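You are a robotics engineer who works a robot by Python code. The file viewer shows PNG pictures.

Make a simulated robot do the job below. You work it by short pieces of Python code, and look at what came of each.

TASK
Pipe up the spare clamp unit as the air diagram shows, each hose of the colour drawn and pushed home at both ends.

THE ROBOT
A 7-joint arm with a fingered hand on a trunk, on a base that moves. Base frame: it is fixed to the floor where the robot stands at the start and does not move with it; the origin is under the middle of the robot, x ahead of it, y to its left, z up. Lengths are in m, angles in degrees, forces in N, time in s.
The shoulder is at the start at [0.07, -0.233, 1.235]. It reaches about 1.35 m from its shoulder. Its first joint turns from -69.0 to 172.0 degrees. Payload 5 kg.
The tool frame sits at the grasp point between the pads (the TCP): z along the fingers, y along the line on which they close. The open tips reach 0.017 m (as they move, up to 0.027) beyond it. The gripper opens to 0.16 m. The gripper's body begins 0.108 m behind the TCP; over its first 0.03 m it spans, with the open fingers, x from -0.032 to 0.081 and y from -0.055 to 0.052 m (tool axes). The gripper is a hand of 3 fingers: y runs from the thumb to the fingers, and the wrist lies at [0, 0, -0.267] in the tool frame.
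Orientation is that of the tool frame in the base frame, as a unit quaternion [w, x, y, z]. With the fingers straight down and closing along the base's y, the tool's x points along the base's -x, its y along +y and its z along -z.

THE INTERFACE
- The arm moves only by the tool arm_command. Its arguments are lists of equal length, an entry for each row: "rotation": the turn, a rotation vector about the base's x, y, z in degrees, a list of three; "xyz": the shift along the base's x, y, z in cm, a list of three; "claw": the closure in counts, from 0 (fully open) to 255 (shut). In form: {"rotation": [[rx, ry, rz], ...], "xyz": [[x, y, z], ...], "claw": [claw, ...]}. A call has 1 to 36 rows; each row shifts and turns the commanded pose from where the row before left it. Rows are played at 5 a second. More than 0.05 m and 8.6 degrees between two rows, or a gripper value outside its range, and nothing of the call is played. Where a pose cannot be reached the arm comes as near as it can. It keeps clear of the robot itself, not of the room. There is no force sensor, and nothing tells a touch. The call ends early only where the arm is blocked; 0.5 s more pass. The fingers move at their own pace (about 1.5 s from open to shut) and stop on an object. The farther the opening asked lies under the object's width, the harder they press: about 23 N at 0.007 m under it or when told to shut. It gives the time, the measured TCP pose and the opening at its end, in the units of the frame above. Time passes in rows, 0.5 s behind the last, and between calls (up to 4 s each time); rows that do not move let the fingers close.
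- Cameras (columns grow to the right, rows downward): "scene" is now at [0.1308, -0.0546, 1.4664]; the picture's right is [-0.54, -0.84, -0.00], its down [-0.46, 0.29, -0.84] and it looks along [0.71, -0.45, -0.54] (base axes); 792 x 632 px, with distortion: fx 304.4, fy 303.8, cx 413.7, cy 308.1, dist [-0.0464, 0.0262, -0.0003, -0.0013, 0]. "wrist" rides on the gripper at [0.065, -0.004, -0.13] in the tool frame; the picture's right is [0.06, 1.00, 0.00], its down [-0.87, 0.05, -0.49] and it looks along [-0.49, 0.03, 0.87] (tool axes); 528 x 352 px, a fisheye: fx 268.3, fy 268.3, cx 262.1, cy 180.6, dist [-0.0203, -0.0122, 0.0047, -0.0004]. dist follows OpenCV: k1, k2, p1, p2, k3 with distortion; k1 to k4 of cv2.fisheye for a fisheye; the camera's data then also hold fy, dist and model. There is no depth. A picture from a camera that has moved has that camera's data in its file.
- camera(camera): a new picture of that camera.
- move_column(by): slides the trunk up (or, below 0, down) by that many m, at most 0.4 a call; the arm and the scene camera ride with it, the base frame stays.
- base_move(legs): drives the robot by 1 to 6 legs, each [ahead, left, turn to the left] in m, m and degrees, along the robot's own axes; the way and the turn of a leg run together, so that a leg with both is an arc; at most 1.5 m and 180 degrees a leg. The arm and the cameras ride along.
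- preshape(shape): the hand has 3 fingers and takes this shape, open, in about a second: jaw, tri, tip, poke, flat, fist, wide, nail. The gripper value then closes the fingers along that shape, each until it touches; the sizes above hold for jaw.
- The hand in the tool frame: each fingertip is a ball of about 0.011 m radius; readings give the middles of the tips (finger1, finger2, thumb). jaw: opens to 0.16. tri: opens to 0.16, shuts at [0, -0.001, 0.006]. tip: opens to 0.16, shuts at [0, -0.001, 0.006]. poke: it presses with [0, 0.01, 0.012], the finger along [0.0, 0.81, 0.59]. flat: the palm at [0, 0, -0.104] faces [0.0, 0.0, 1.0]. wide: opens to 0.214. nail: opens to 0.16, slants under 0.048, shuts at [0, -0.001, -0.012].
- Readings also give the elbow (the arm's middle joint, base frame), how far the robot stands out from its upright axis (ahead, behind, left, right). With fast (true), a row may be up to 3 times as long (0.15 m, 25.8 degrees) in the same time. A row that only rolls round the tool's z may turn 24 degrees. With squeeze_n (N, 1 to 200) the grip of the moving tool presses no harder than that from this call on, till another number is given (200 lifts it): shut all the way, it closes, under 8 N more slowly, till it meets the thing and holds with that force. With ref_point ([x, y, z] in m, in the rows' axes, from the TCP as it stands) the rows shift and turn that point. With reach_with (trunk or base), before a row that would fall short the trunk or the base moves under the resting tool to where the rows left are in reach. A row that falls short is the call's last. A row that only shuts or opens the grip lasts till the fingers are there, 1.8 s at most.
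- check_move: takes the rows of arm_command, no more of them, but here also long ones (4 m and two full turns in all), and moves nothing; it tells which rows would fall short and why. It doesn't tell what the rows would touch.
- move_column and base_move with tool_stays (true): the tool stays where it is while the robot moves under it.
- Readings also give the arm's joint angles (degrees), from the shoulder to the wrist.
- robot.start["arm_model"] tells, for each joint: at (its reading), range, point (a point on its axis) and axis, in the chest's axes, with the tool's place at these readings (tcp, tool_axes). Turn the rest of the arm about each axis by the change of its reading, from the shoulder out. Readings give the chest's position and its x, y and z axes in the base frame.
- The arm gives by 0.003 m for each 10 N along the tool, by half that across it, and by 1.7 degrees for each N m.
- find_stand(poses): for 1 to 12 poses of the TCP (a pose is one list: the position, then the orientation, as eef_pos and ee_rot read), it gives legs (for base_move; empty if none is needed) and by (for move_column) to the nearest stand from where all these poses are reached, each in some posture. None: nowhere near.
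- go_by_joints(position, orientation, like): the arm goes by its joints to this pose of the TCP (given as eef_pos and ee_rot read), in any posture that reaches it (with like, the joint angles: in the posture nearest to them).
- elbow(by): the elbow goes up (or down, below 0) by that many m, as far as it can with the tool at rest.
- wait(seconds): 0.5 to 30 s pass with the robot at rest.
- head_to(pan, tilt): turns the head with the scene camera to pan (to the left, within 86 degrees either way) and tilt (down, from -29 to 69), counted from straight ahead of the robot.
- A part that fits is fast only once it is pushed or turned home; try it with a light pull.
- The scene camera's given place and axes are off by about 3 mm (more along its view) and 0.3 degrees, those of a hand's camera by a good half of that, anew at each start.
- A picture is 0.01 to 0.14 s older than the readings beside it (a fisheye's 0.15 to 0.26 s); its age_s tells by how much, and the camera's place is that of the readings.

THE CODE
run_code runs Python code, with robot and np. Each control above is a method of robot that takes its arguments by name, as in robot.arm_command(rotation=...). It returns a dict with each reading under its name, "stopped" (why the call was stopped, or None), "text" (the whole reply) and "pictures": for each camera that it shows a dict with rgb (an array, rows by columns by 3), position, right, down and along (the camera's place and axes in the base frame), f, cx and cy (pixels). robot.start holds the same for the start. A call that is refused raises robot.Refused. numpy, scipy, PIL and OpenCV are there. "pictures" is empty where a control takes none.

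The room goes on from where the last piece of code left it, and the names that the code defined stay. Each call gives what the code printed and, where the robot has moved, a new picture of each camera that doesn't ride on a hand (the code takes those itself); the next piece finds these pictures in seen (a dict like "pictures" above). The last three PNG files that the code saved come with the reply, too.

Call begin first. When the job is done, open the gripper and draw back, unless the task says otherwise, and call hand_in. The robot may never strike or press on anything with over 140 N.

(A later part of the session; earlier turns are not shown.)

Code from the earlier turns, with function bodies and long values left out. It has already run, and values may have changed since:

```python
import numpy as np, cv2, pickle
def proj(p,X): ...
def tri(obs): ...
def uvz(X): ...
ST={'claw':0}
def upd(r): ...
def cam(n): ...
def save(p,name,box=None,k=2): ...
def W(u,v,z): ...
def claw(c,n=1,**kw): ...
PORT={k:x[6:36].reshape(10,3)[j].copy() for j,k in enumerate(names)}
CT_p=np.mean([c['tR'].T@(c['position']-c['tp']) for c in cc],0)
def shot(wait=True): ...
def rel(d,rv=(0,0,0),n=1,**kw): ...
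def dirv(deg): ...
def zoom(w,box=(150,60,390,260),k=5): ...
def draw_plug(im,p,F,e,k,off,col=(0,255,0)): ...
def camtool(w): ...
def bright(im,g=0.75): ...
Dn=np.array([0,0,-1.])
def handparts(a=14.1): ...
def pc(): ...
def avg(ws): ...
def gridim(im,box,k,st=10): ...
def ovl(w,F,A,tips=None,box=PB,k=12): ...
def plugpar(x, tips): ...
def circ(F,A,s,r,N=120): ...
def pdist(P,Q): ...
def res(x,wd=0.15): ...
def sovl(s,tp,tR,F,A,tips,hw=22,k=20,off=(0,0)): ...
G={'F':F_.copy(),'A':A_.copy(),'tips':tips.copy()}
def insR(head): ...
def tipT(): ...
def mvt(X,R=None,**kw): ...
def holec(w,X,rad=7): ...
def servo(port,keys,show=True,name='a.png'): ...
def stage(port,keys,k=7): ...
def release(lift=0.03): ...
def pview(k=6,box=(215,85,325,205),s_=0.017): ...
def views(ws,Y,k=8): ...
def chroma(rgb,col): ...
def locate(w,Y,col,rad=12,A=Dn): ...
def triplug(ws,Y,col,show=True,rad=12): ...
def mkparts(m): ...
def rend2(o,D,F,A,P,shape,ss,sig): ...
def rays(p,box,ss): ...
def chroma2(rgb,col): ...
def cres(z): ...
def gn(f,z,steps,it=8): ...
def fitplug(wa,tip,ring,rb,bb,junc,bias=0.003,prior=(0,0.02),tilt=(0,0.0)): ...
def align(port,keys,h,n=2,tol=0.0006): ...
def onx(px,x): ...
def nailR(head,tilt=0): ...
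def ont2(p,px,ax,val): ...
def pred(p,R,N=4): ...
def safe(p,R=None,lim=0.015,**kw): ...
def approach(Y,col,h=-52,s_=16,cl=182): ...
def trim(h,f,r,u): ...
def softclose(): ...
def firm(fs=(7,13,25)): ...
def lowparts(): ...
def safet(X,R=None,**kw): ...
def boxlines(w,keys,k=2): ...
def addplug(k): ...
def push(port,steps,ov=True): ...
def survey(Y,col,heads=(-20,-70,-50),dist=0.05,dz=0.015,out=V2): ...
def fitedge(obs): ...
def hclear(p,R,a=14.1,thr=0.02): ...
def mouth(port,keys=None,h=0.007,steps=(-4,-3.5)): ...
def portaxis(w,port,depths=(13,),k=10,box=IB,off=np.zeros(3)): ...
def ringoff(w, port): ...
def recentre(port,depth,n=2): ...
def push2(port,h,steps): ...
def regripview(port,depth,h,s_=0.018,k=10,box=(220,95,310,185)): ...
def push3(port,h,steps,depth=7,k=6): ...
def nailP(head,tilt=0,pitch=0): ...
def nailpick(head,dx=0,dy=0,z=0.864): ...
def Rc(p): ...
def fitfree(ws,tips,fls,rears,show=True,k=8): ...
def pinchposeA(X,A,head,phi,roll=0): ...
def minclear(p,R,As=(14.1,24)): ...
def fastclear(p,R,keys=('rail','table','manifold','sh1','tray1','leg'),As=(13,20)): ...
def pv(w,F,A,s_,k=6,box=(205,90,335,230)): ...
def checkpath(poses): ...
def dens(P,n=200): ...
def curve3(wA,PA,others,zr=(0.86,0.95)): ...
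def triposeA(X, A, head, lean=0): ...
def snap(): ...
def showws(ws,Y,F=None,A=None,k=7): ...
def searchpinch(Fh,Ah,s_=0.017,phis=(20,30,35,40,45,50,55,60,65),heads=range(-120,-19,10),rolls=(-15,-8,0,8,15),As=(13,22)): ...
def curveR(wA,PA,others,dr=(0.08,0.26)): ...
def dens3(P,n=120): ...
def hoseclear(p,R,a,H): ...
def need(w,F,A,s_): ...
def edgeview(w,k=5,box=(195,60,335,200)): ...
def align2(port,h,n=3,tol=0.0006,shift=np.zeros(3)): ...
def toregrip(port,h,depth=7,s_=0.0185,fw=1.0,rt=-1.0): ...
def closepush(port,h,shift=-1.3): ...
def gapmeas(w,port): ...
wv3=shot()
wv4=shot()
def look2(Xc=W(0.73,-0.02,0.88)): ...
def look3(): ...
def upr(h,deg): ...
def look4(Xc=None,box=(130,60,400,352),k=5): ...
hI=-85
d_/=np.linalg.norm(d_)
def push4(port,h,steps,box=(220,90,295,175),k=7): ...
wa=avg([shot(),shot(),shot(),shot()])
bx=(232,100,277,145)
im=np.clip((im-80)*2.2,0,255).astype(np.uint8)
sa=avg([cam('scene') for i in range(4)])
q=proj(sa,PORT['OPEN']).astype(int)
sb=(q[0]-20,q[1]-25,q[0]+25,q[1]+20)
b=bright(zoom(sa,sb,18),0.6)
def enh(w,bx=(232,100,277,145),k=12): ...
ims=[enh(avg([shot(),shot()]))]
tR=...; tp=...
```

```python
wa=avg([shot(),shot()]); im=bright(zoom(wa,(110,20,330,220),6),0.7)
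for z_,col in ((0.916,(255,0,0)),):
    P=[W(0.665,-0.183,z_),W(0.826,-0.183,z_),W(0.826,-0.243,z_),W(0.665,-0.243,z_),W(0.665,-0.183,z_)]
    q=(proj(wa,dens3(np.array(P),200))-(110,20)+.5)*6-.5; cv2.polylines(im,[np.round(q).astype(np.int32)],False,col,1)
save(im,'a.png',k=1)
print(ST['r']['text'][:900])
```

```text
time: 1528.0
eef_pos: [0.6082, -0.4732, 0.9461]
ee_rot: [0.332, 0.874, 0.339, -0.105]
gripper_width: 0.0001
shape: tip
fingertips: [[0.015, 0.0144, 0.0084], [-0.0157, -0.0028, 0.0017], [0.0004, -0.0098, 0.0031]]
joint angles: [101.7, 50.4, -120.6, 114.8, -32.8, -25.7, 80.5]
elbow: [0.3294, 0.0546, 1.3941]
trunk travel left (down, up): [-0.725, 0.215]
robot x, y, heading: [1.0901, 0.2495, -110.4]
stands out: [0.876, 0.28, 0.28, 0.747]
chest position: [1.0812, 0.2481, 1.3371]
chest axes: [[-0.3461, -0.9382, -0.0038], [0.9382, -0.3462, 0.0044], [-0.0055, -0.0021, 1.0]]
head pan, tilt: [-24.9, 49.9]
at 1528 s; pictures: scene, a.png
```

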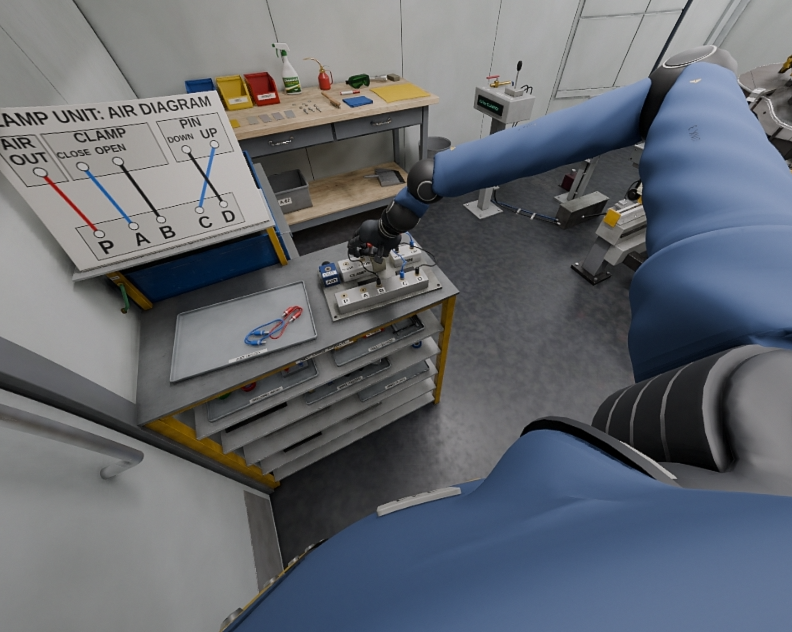

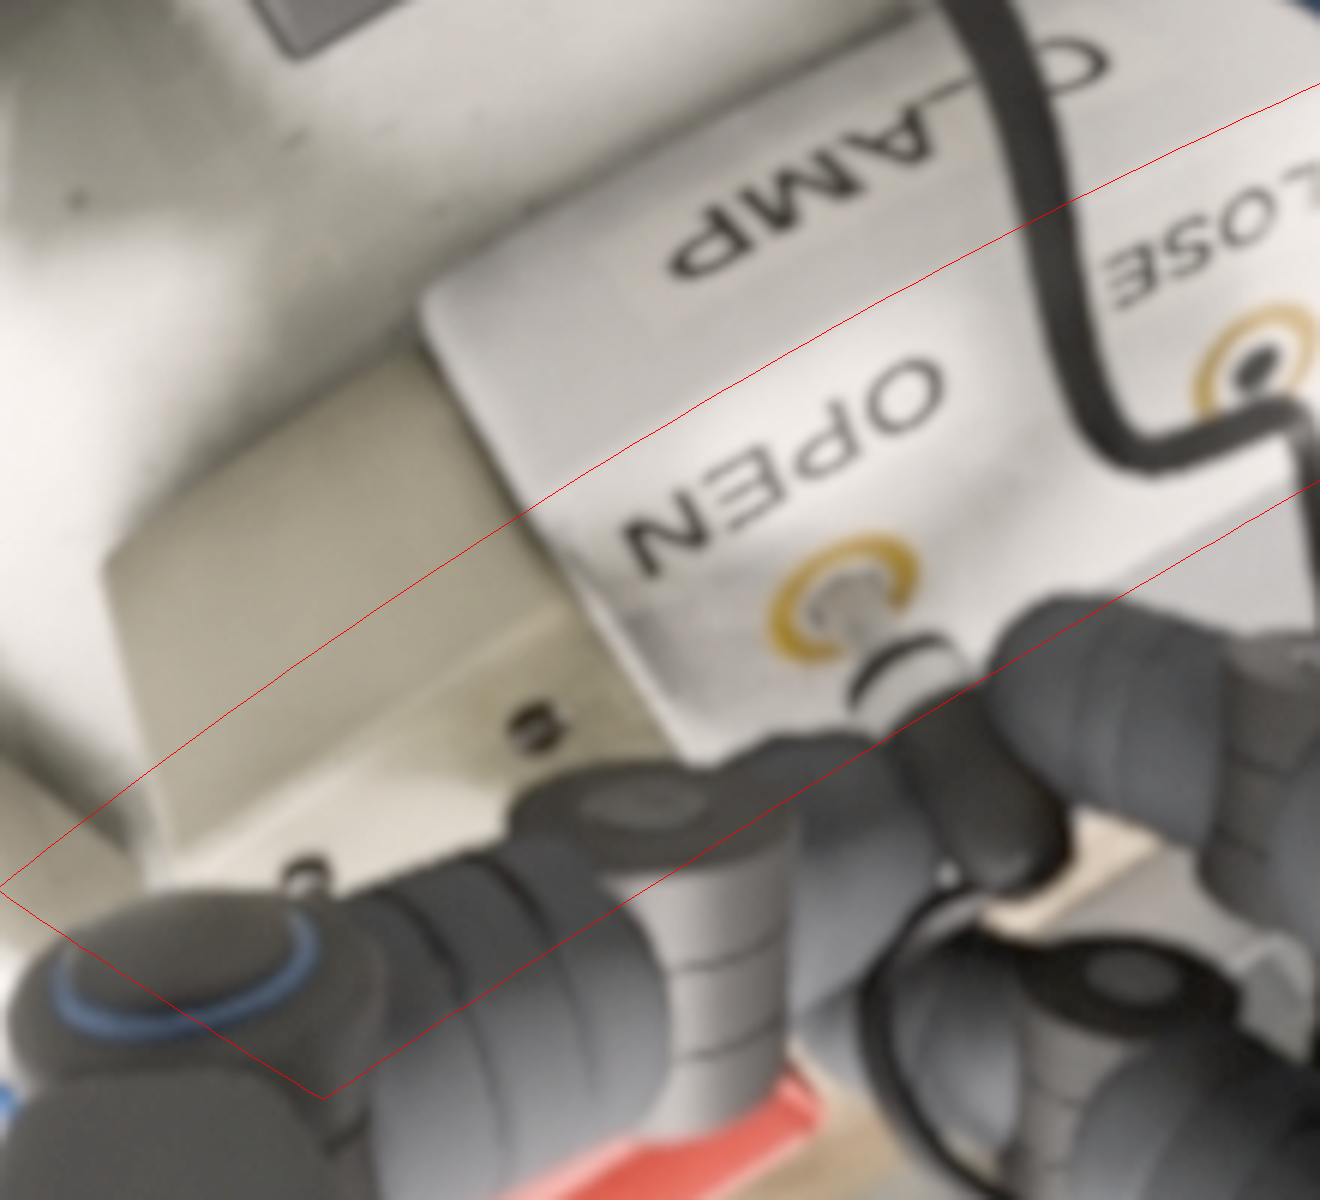

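```python
wlow=wa
rel([0,0,0.003],n=2); w=shot(); print(w['tips'].tolist(),ST['p'])
save(np.hstack([gridim(zoom(wv4,(215,220,285,290),10),(215,220,285,290),10),gridim(zoom(wv3,(180,120,250,190),10),(180,120,250,190),10)]),'a.png',k=1)
for a,b in [((198.7,140.3),(252.3,259.3)),((160.8,166.5),(233.5,259.5))]:
    X,r_=tri([(wlow,np.array(a)),(wv4,np.array(b))]); print(uvz(X),r_)
tp,tR=camtool(wlow)
for k_ in ('ttip','tnail','tdj','tmj','tprox'):
    P=tp+handparts(11)[k_]@tR.T; i=P[:,2].argmin(); print(k_,uvz(P[i]).round(4))
```

```text
[[0.015, 0.0144, 0.0084], [-0.0157, -0.0028, 0.0017], [0.0004, -0.0098, 0.0031]] [ 0.6067 -0.4738  0.9476]
[ 0.7143 -0.2075  0.9161] [array([-0.1, -0.1]), array([-0.,  0.])]
[ 0.6884 -0.2031  0.9215] [array([1., 1.]), array([-0.1, -0.6])]
ttip [ 0.7309 -0.2193  0.9258]
tnail [ 0.7335 -0.2217  0.9215]
tdj [ 0.7181 -0.1978  0.931 ]
tmj [ 0.6889 -0.1705  0.941 ]
tprox [ 0.6853 -0.1685  0.9562]
at 1529 s; pictures: scene, a.png
```

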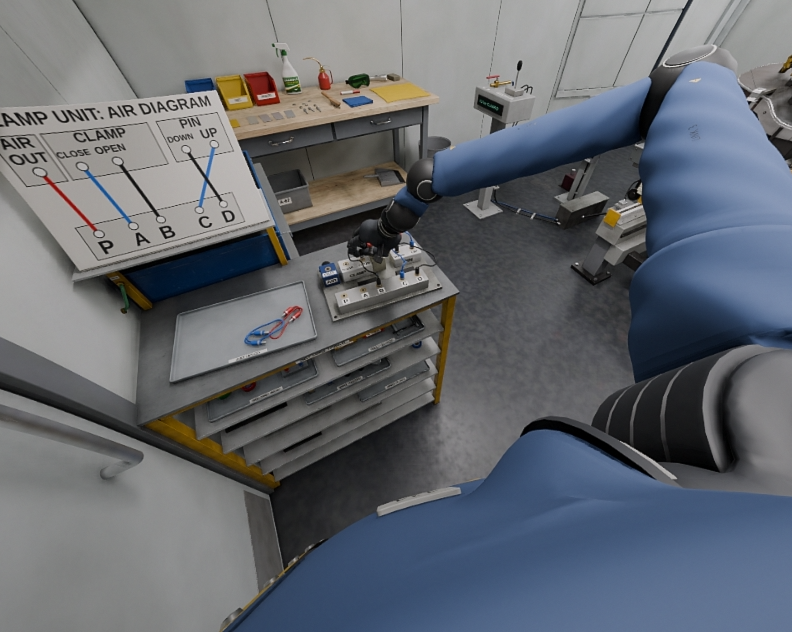

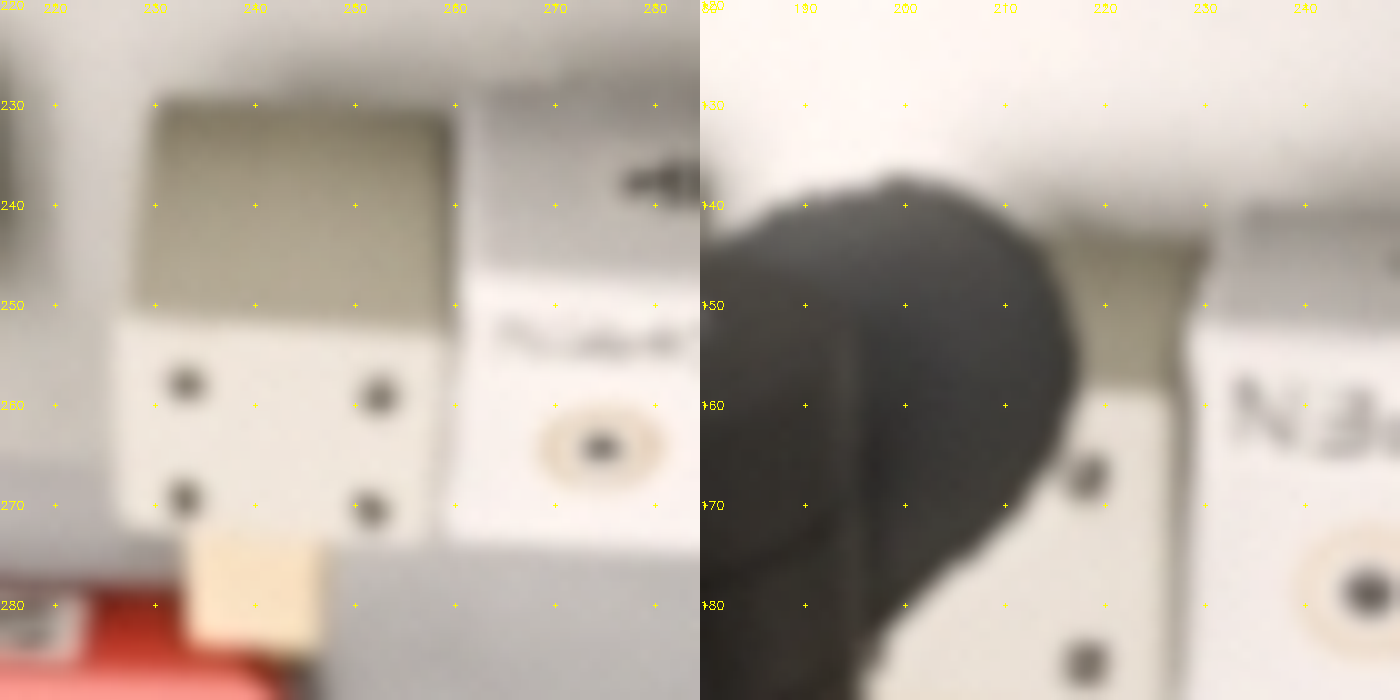

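```python
wa=avg([shot(),shot(),shot(),shot()]); bx=(232,100,277,145); k=18
def both(wa,port,bx=bx,k=18):
    im=zoom(wa,bx,k).astype(float); im=np.clip((im-50)*1.5,0,255).astype(np.uint8); b=im.copy()
    tp,tR=camtool(wa); o=ringoff(wa,port); draw_plug(b,wa,tp+tR@G['F'],tR@G['A'],k,bx[:2])
    for r_ in (8.3,3.2):
        q=(proj(wa,circ(PORT[port]+o,Dn,0,r_))-bx[:2]+.5)*k-.5; cv2.polylines(b,[np.round(q).astype(np.int32)],True,(255,0,0),1)
    print('ring px',proj(wa,PORT[port]+o).round(1),'tip px',proj(wa,tp+tR@tipT()).round(1),'F px',proj(wa,tp+tR@G['F']).round(1))
    return np.hstack([gridim(im,bx,k,5),b])
save(both(wa,'OPEN'),'a.png',k=1); save(both(wlow,'OPEN'),'b.png',k=1)
```

```text
ring px [248.4 118.6] tip px [248.7 118.3] F px [258.7 132.2]
ring px [250.1 119.5] tip px [248.7 118.3] F px [258.7 132.3]
at 1531 s; pictures: scene, a.png, b.png
```

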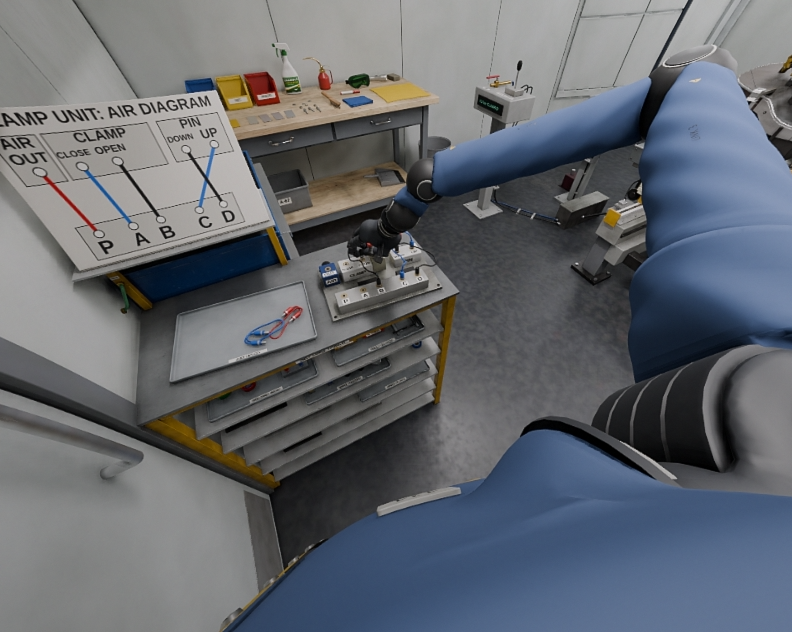

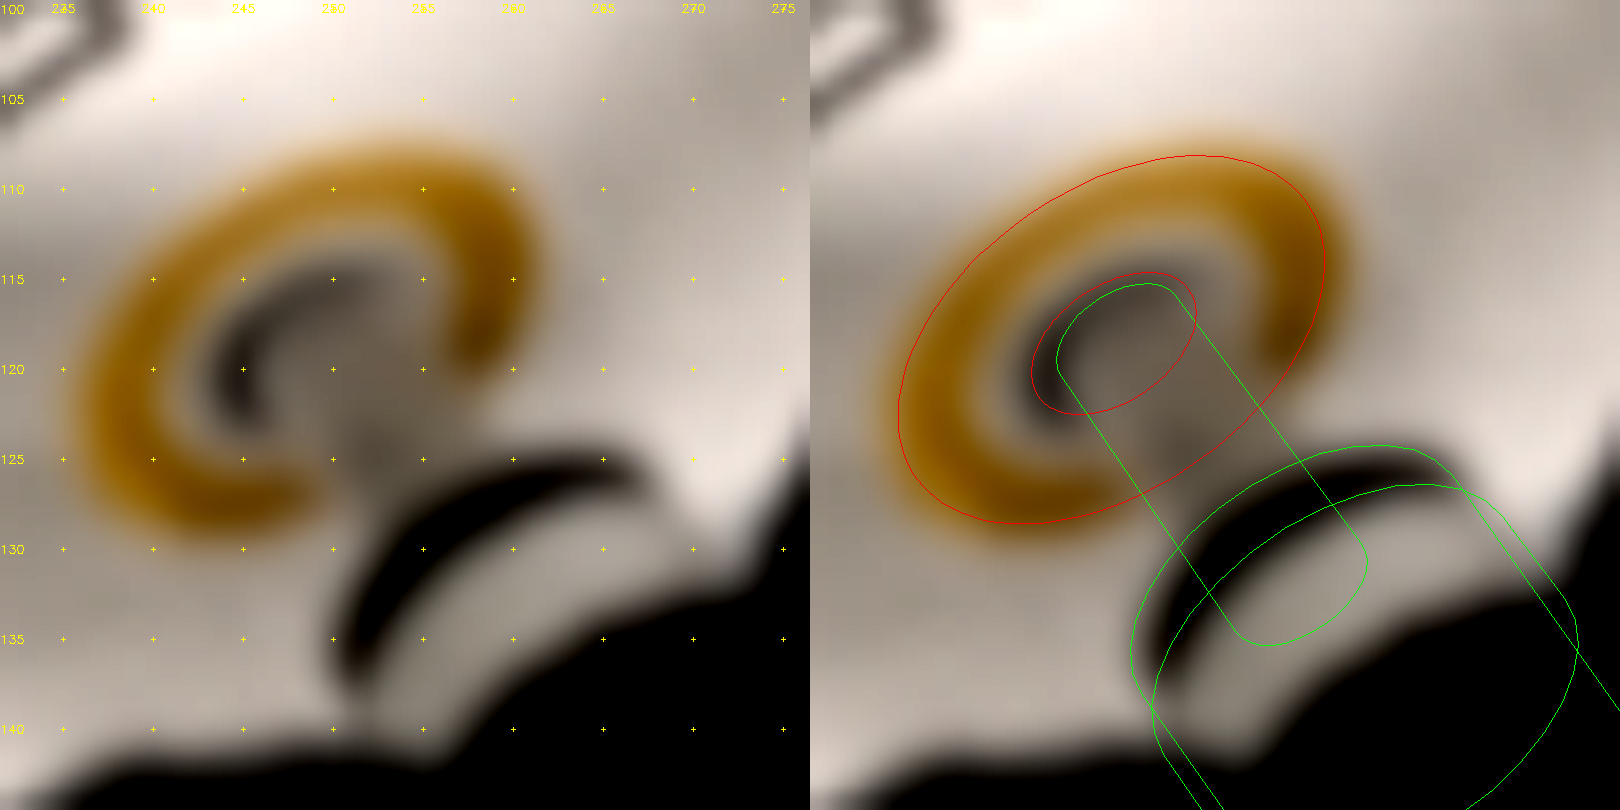

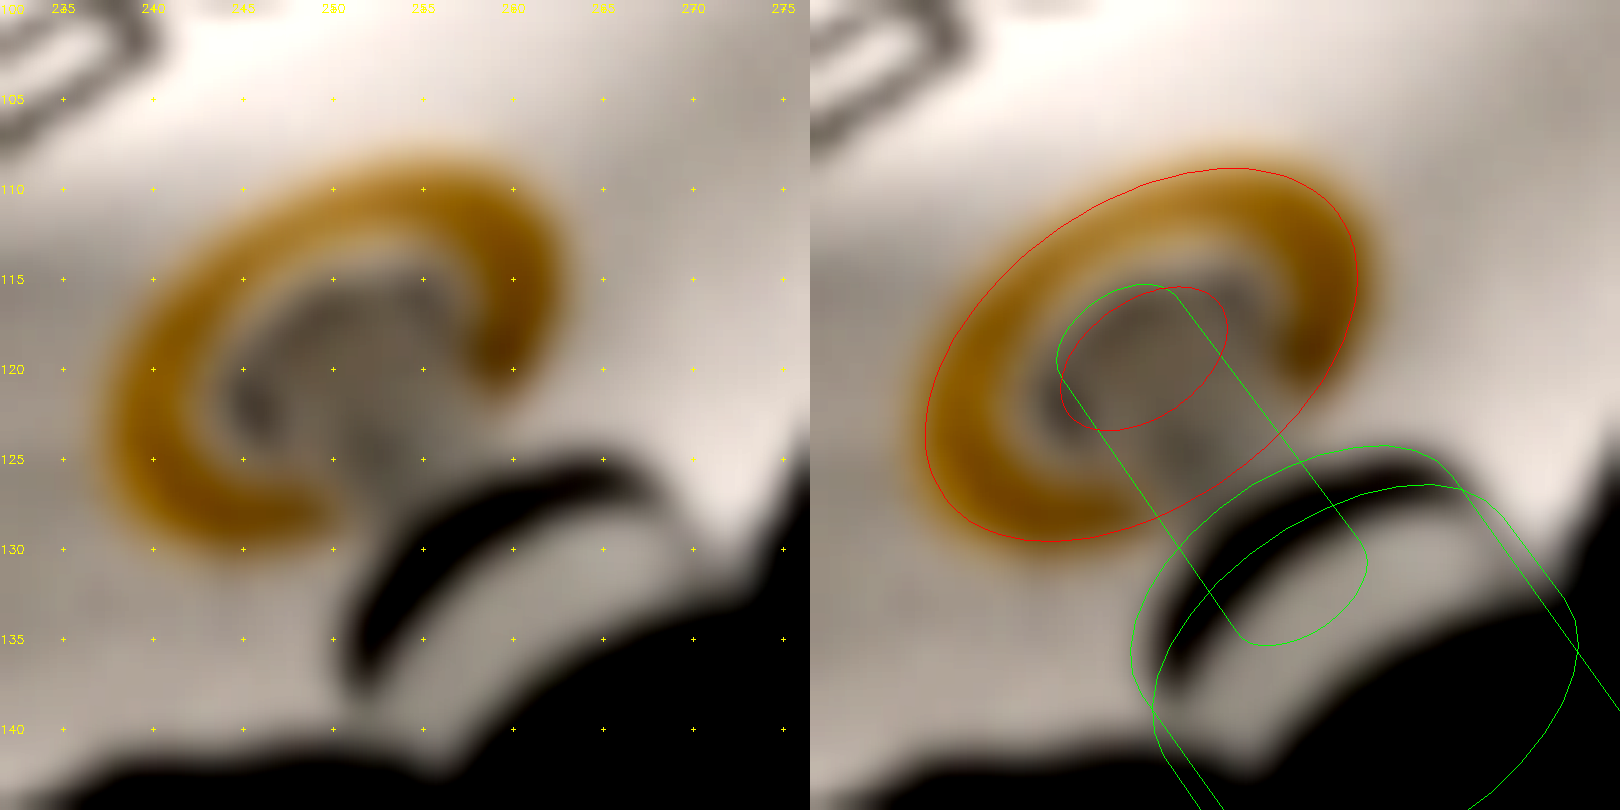

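```python
def push5(port,h,steps,bx=(228,100,288,160),k=7):
    ims=[]
    for f,r_,dz in steps:
        z0=ST['p'][2]; rel(dirv(h)*f/1e3+dirv(h+90)*r_/1e3+[0,0,dz/1e3],n=2); w=avg([shot(),shot()]); o=ringoff(w,port); tp,tR=camtool(w); d=tp+tR@tipT()-PORT[port]-o
        print('tip rel ring',np.round([d@dirv(h)*1e3,d@dirv(h+90)*1e3,d[2]*1e3],1),'dz %.1f'%((ST['p'][2]-z0)*1e3),'ring px',proj(w,PORT[port]+o).round(1),ST['r']['fingertips'])
        a=np.clip((zoom(w,bx,k).astype(float)-20)*1.3,0,255).astype(np.uint8); b=a.copy(); draw_plug(b,w,tp+tR@G['F'],tR@G['A'],k,bx[:2])
        q=(proj(w,circ(PORT[port]+o,Dn,0,8.3))-bx[:2]+.5)*k-.5; cv2.polylines(b,[np.round(q).astype(np.int32)],True,(255,0,0),1)
        ims.append(np.vstack([a,b]))
    save(np.hstack(ims),'a.png',k=1)
push5('OPEN',hI,[(0,0.4,-3),(-0.8,0,-1),(0.8,0,-1),(0,0,-1)])
```

```text
tip rel ring [-0.5 -0.2 -1.5] dz -1.7 ring px [250.4 120.1] [[0.015, 0.0144, 0.0084], [-0.0157, -0.0028, 0.0017], [0.0004, -0.0098, 0.0031]]
tip rel ring [-0.8 -0.3 -2.9] dz -2.2 ring px [251.7 121.6] [[0.015, 0.0144, 0.0084], [-0.0157, -0.0028, 0.0017], [0.0004, -0.0098, 0.0031]]
tip rel ring [-1.9 -0.8 -3.4] dz -1.8 ring px [253.5 122.7] [[0.015, 0.0144, 0.0084], [-0.0157, -0.0028, 0.0017], [0.0004, -0.0098, 0.0031]]
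tip rel ring [-1.7 -0.4 -4.9] dz 0.0 ring px [253.9 124.4] [[0.015, 0.0144, 0.0084], [-0.0157, -0.0028, 0.0017], [0.0004, -0.0098, 0.0031]]
at 1538 s; pictures: scene, a.png
```

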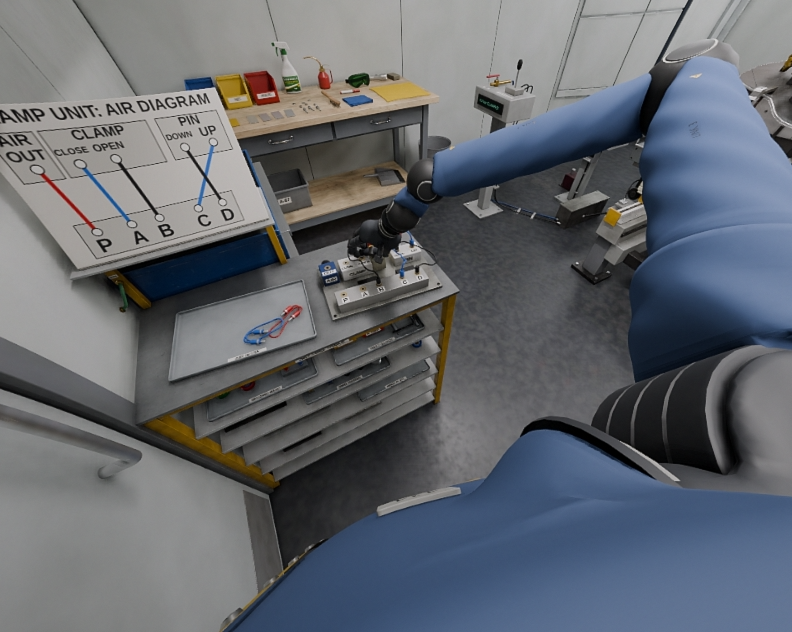

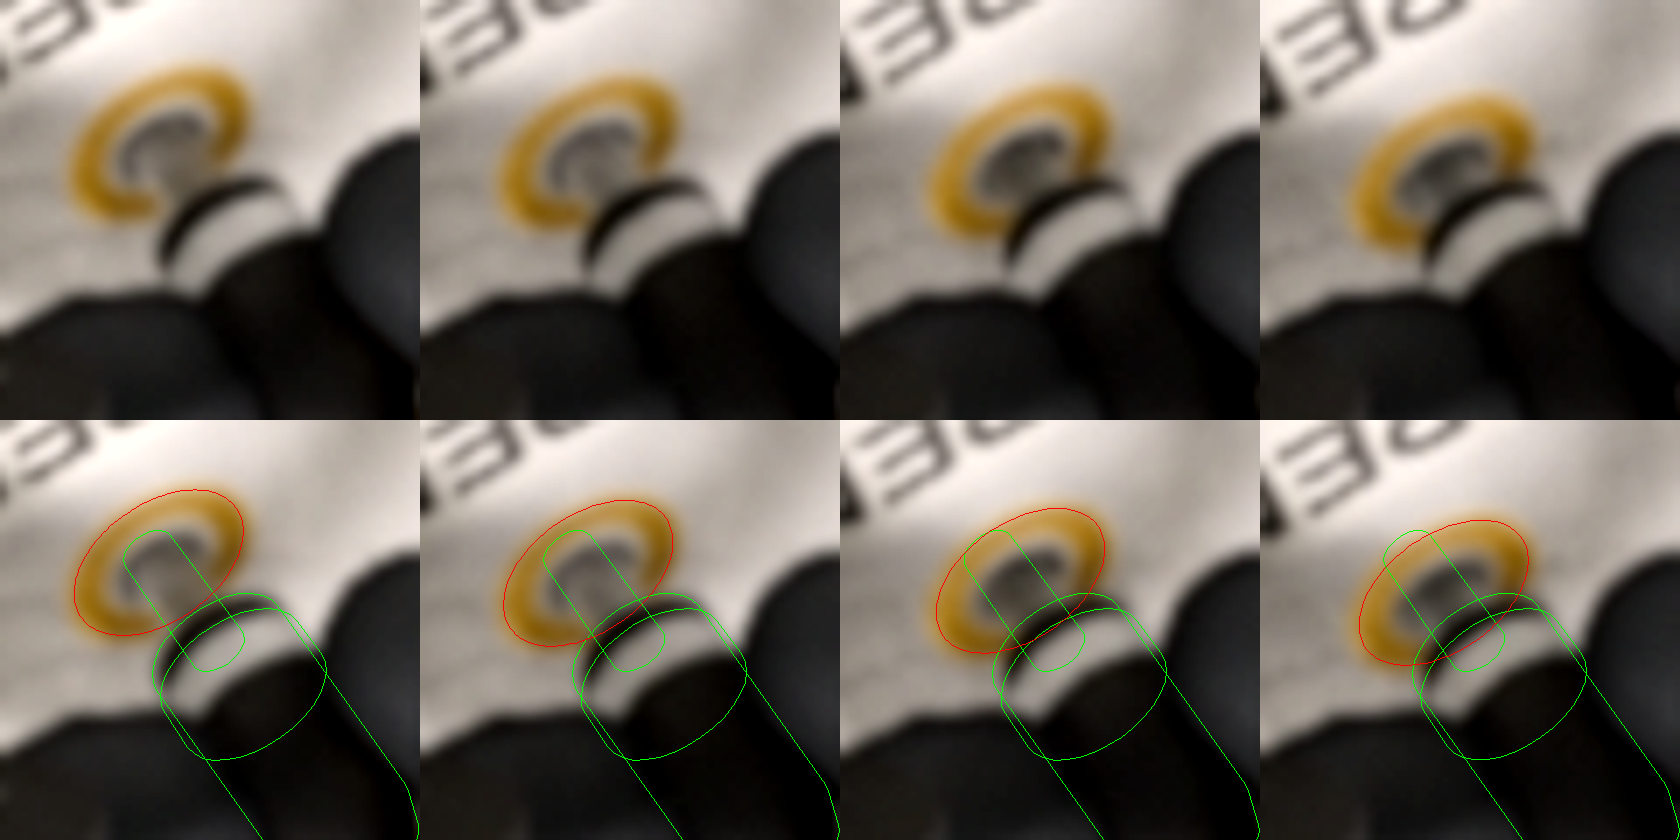

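```python
push5('OPEN',hI,[(0,0,-1.2),(0,0,-1.2),(0,0,-1.2)],k=9)
tp,tR=camtool(shot()); print(hclear(tp,tR,11),hclear(tp,tR,20))
```

```text
tip rel ring [-1.8 -0.1 -5.8] dz -1.0 ring px [254.1 125.8] [[0.015, 0.0144, 0.0084], [-0.0157, -0.0028, 0.0017], [0.0004, -0.0098, 0.0031]]
tip rel ring [-1.9  0.1 -6.3] dz -0.5 ring px [254.3 126.5] [[0.015, 0.0144, 0.0084], [-0.0157, -0.0028, 0.0017], [0.0004, -0.0098, 0.0031]]
tip rel ring [-1.9  0.3 -7.1] dz 0.0 ring px [254.8 127.6] [[0.015, 0.0144, 0.0084], [-0.0157, -0.0028, 0.0017], [0.0004, -0.0098, 0.0031]]
{'clamp': (0.0, 'tnail')} {'clamp': (0.0, 'ttip')}
at 1543 s; pictures: scene, a.png
```

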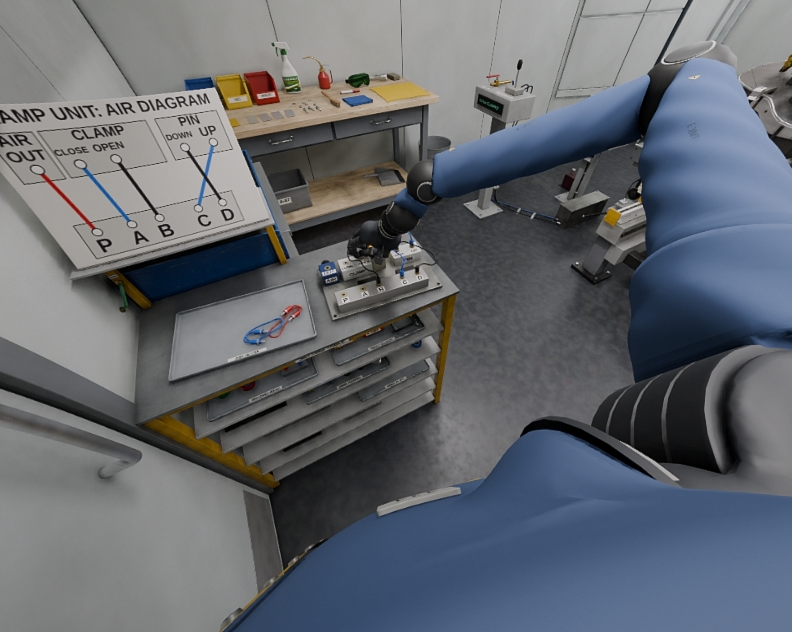

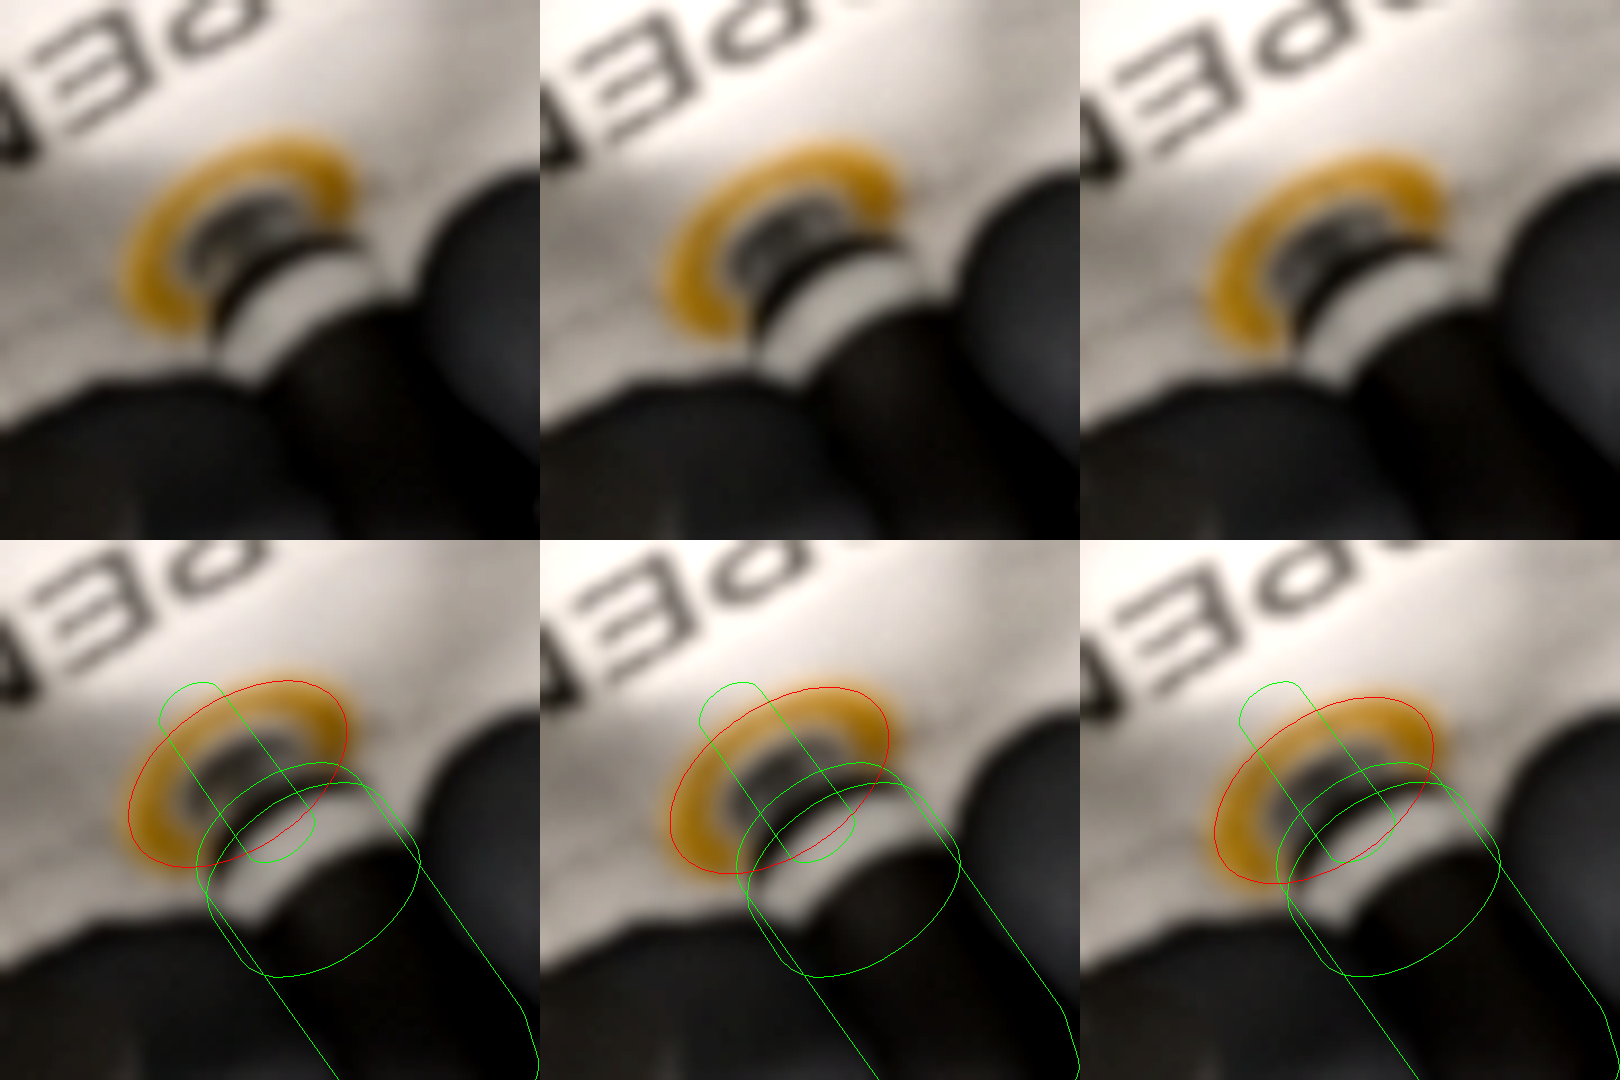

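```python
rel([0,0,-0.001],n=2); w0=shot()
rel([0,0,0.002],n=2); claw(255,n=2,squeeze_n=5); w1=shot()
upd(robot.arm_command(rotation=[[0,0,0]]*4,xyz=[[0,0,0.05],[0,0,0.1],[0,0,0.15],[0,0,0.15]],claw=[240,235,230,225])); ST['claw']=225
w2=shot(); print(w2['tips'])
bx=(205,95,345,285)
save(np.hstack([bright(zoom(w_,bx,4),0.65) for w_ in (w0,w1,w2)]),'a.png',k=1)
```

```text
claw 255 w 0.0001 [[0.0147, 0.0147, 0.0081], [-0.0159, -0.0013, 0.003], [-0.0003, -0.011, 0.0038]]
[[ 0.0152  0.0195  0.0057]
 [-0.0152  0.0201  0.0061]
 [ 0.0003 -0.02    0.0042]]
at 1548 s; pictures: scene, a.png
```

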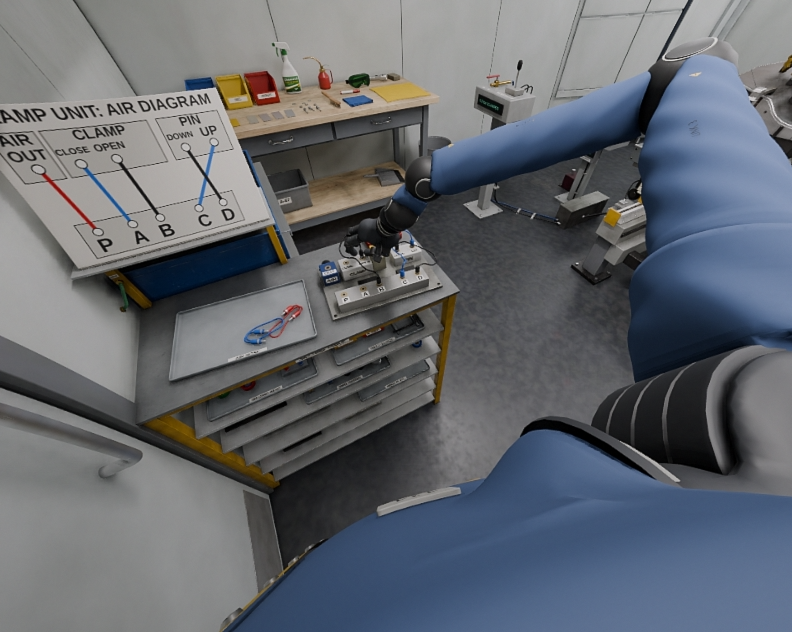

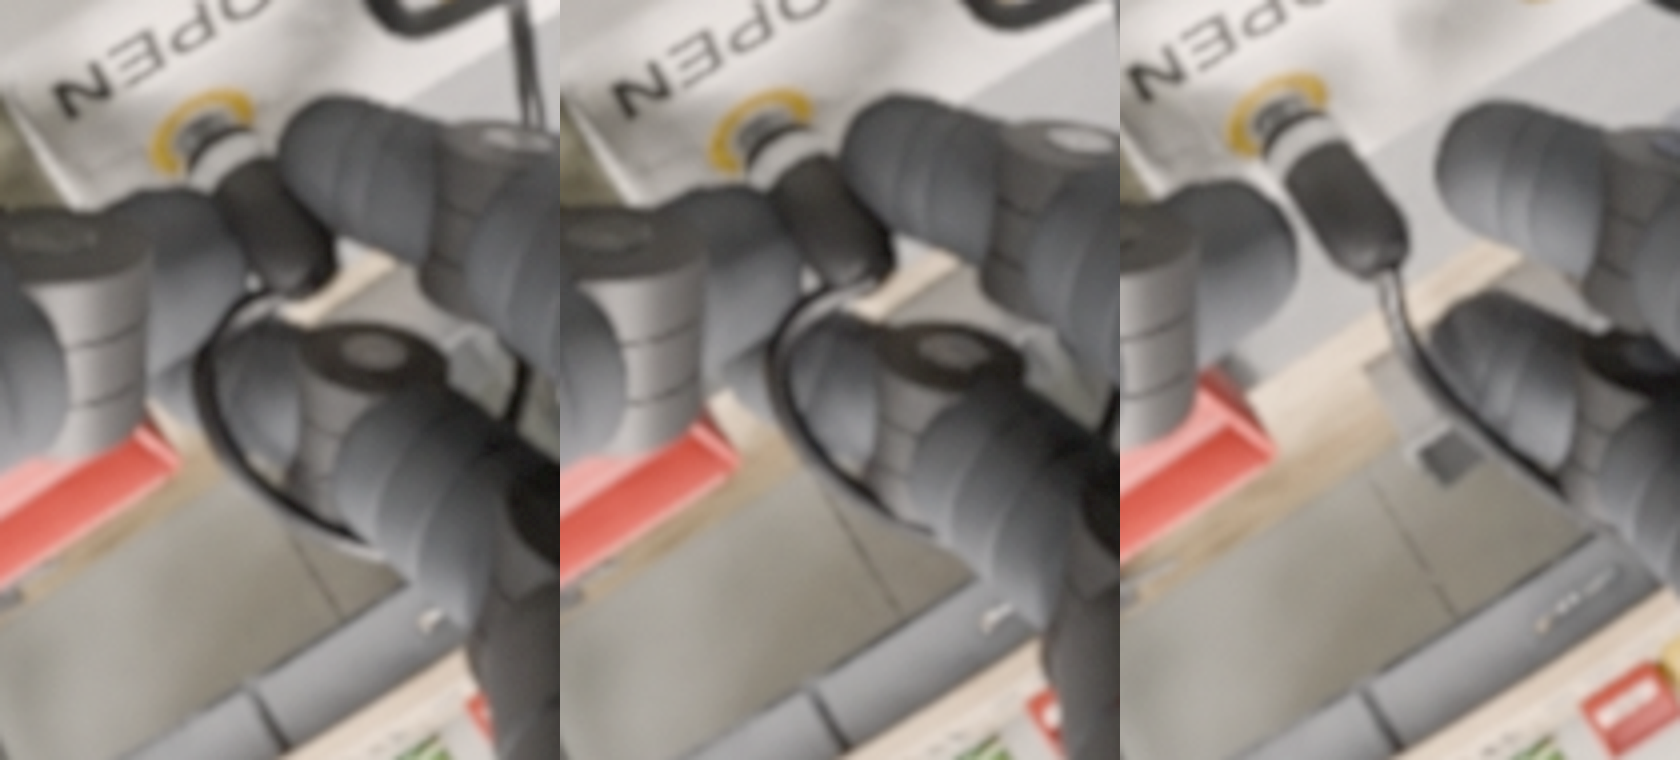

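```python
upd(robot.arm_command(rotation=[[0,0,0]]*4,xyz=[[0,0,0.15]]*4,claw=[219,213,207,201])); ST['claw']=201
w0=shot(); tR=ST['R']
back=tR[:,0]-Dn*(tR[:,0]@Dn); back/=np.linalg.norm(back); print(uvz(back), uvz(tR[:,0]),uvz(tR[:,1]))
# horizontal direction normal to the closing line
yb=tR[:,1].copy(); yb[2]=0; yb/=np.linalg.norm(yb); bk=np.cross([0,0,1.],yb); bk*=np.sign(bk@back); print(uvz(bk))
bx=(185,85,365,305)
save(bright(zoom(w0,bx,4),0.65),'a.png',k=1)
```

```text
[0.548  0.8365 0.    ] [ 0.5006  0.7641 -0.4069] [ 0.82   -0.2677  0.506 ]
[ 0.3104  0.9506 -0.    ]
at 1550 s; pictures: scene, a.png
```

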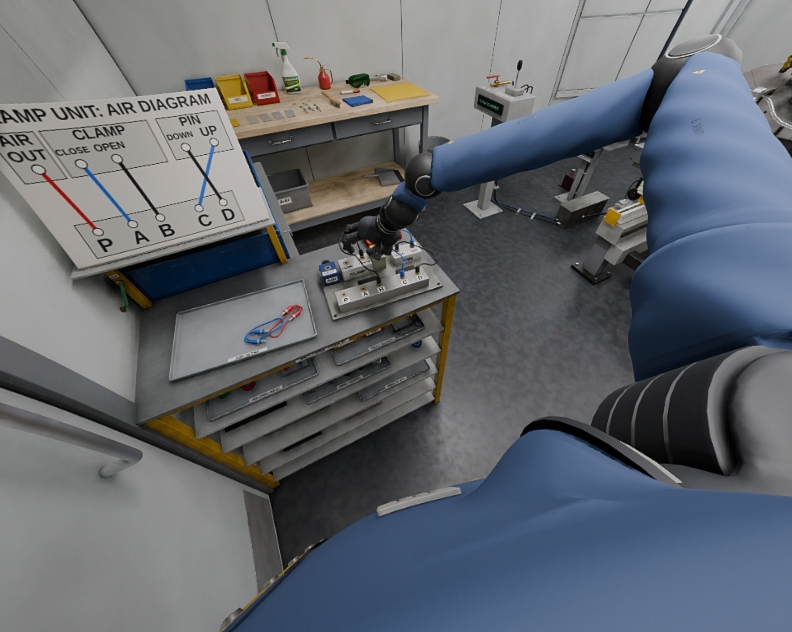

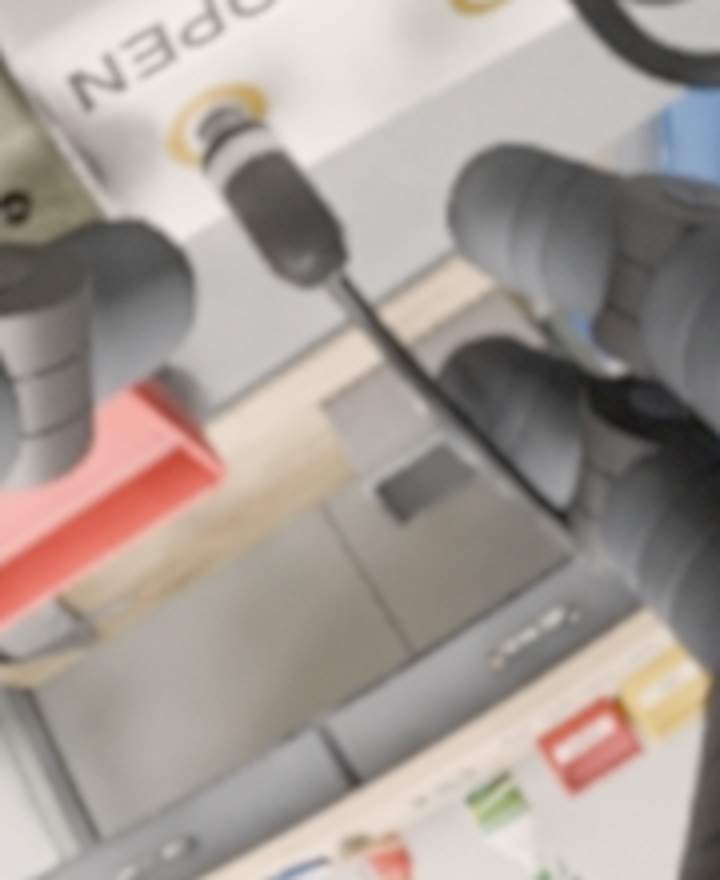

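```python
sa=avg([cam('scene') for i in range(4)]); q=proj(sa,PORT['OPEN']).astype(int); sb=(q[0]-40,q[1]-45,q[0]+50,q[1]+45)
save(np.hstack([bright(zoom(sa,sb,9),0.55),bright(zoom(w0,(160,0,430,270),3),0.6)]),'a.png',k=1)
```

```text
at 1550 s; pictures: a.png
```

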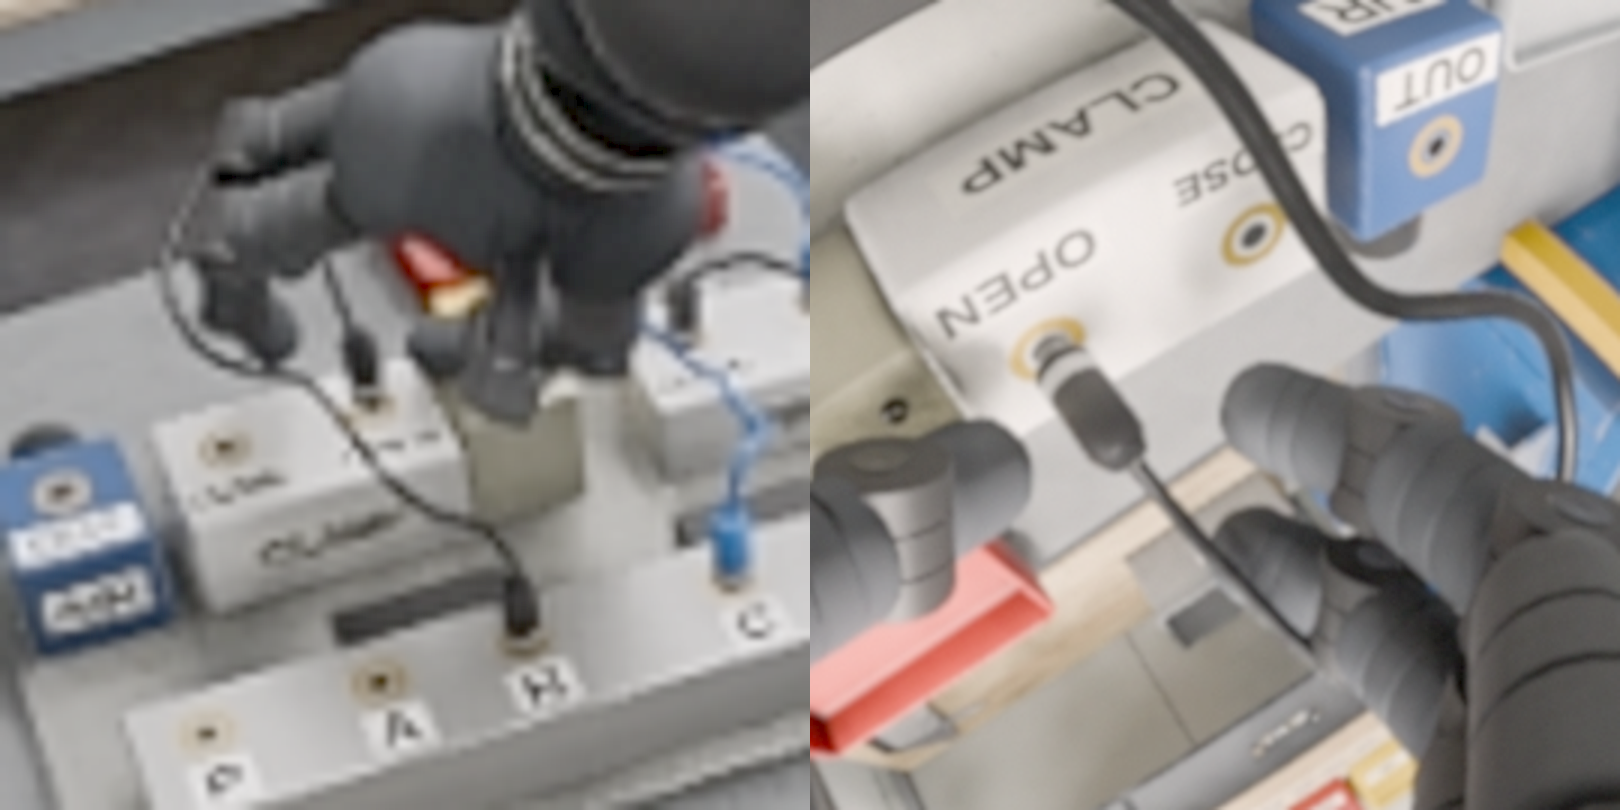

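```python
tR=ST['R']; ims=[]
for d in (tR[:,1]*0.006+tR[:,0]*0.002, -tR[:,2]*0.014+tR[:,0]*0.008, -tR[:,2]*0.03+tR[:,0]*0.008+[0,0,0.005]):
    rel(d,n=3); w=shot(); ims.append(bright(zoom(w,(170,10,440,310),2),0.65))
wl1=w; sl1=cam('scene')
save(np.hstack(ims),'a.png',k=1)
```

```text
at 1555 s; pictures: scene, a.png
```

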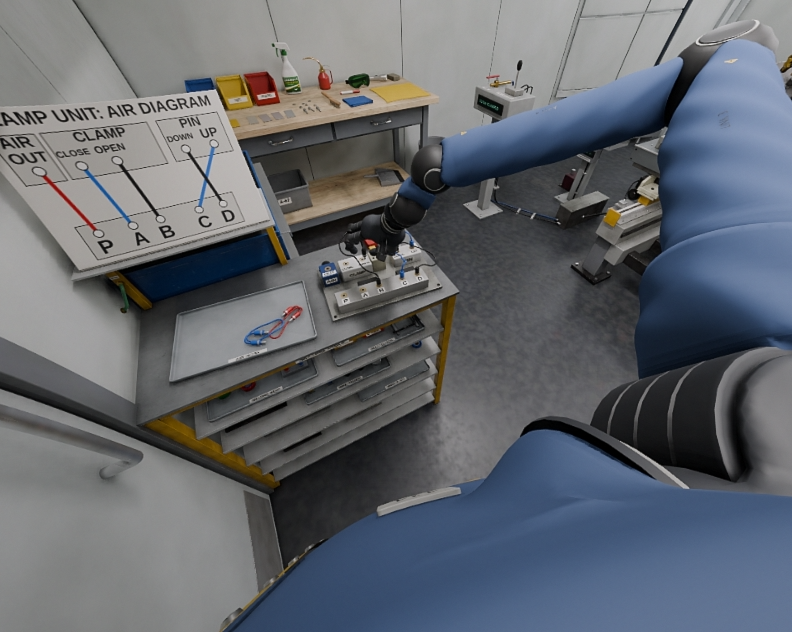

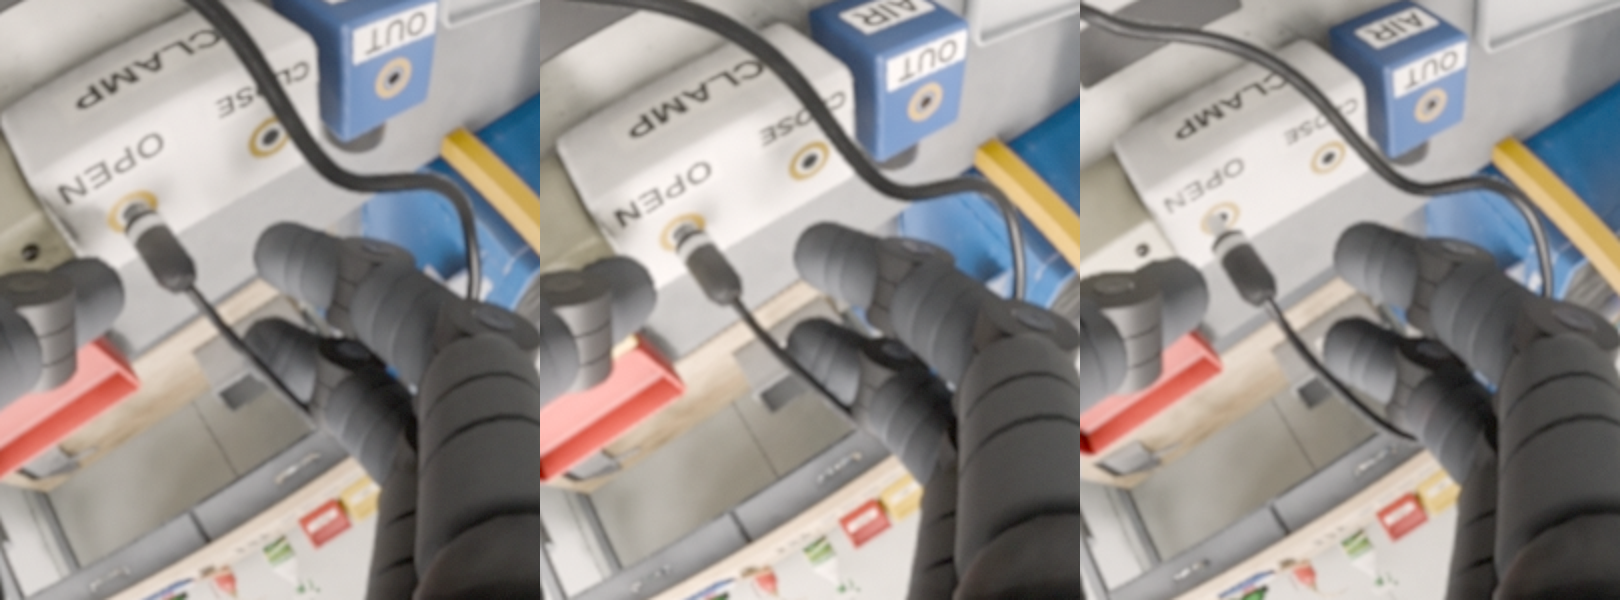

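```python
wa=avg([shot(),shot(),shot()]); bx=(210,95,290,185)
sa=avg([cam('scene') for i in range(4)]); q=proj(sa,PORT['OPEN']).astype(int); sb=(q[0]-40,q[1]-45,q[0]+50,q[1]+45)
save(np.hstack([gridim(bright(zoom(wa,bx,9),0.9),bx,9),bright(zoom(sa,sb,9),0.55)]),'a.png',k=1)
```

```text
at 1558 s; pictures: scene, a.png
```

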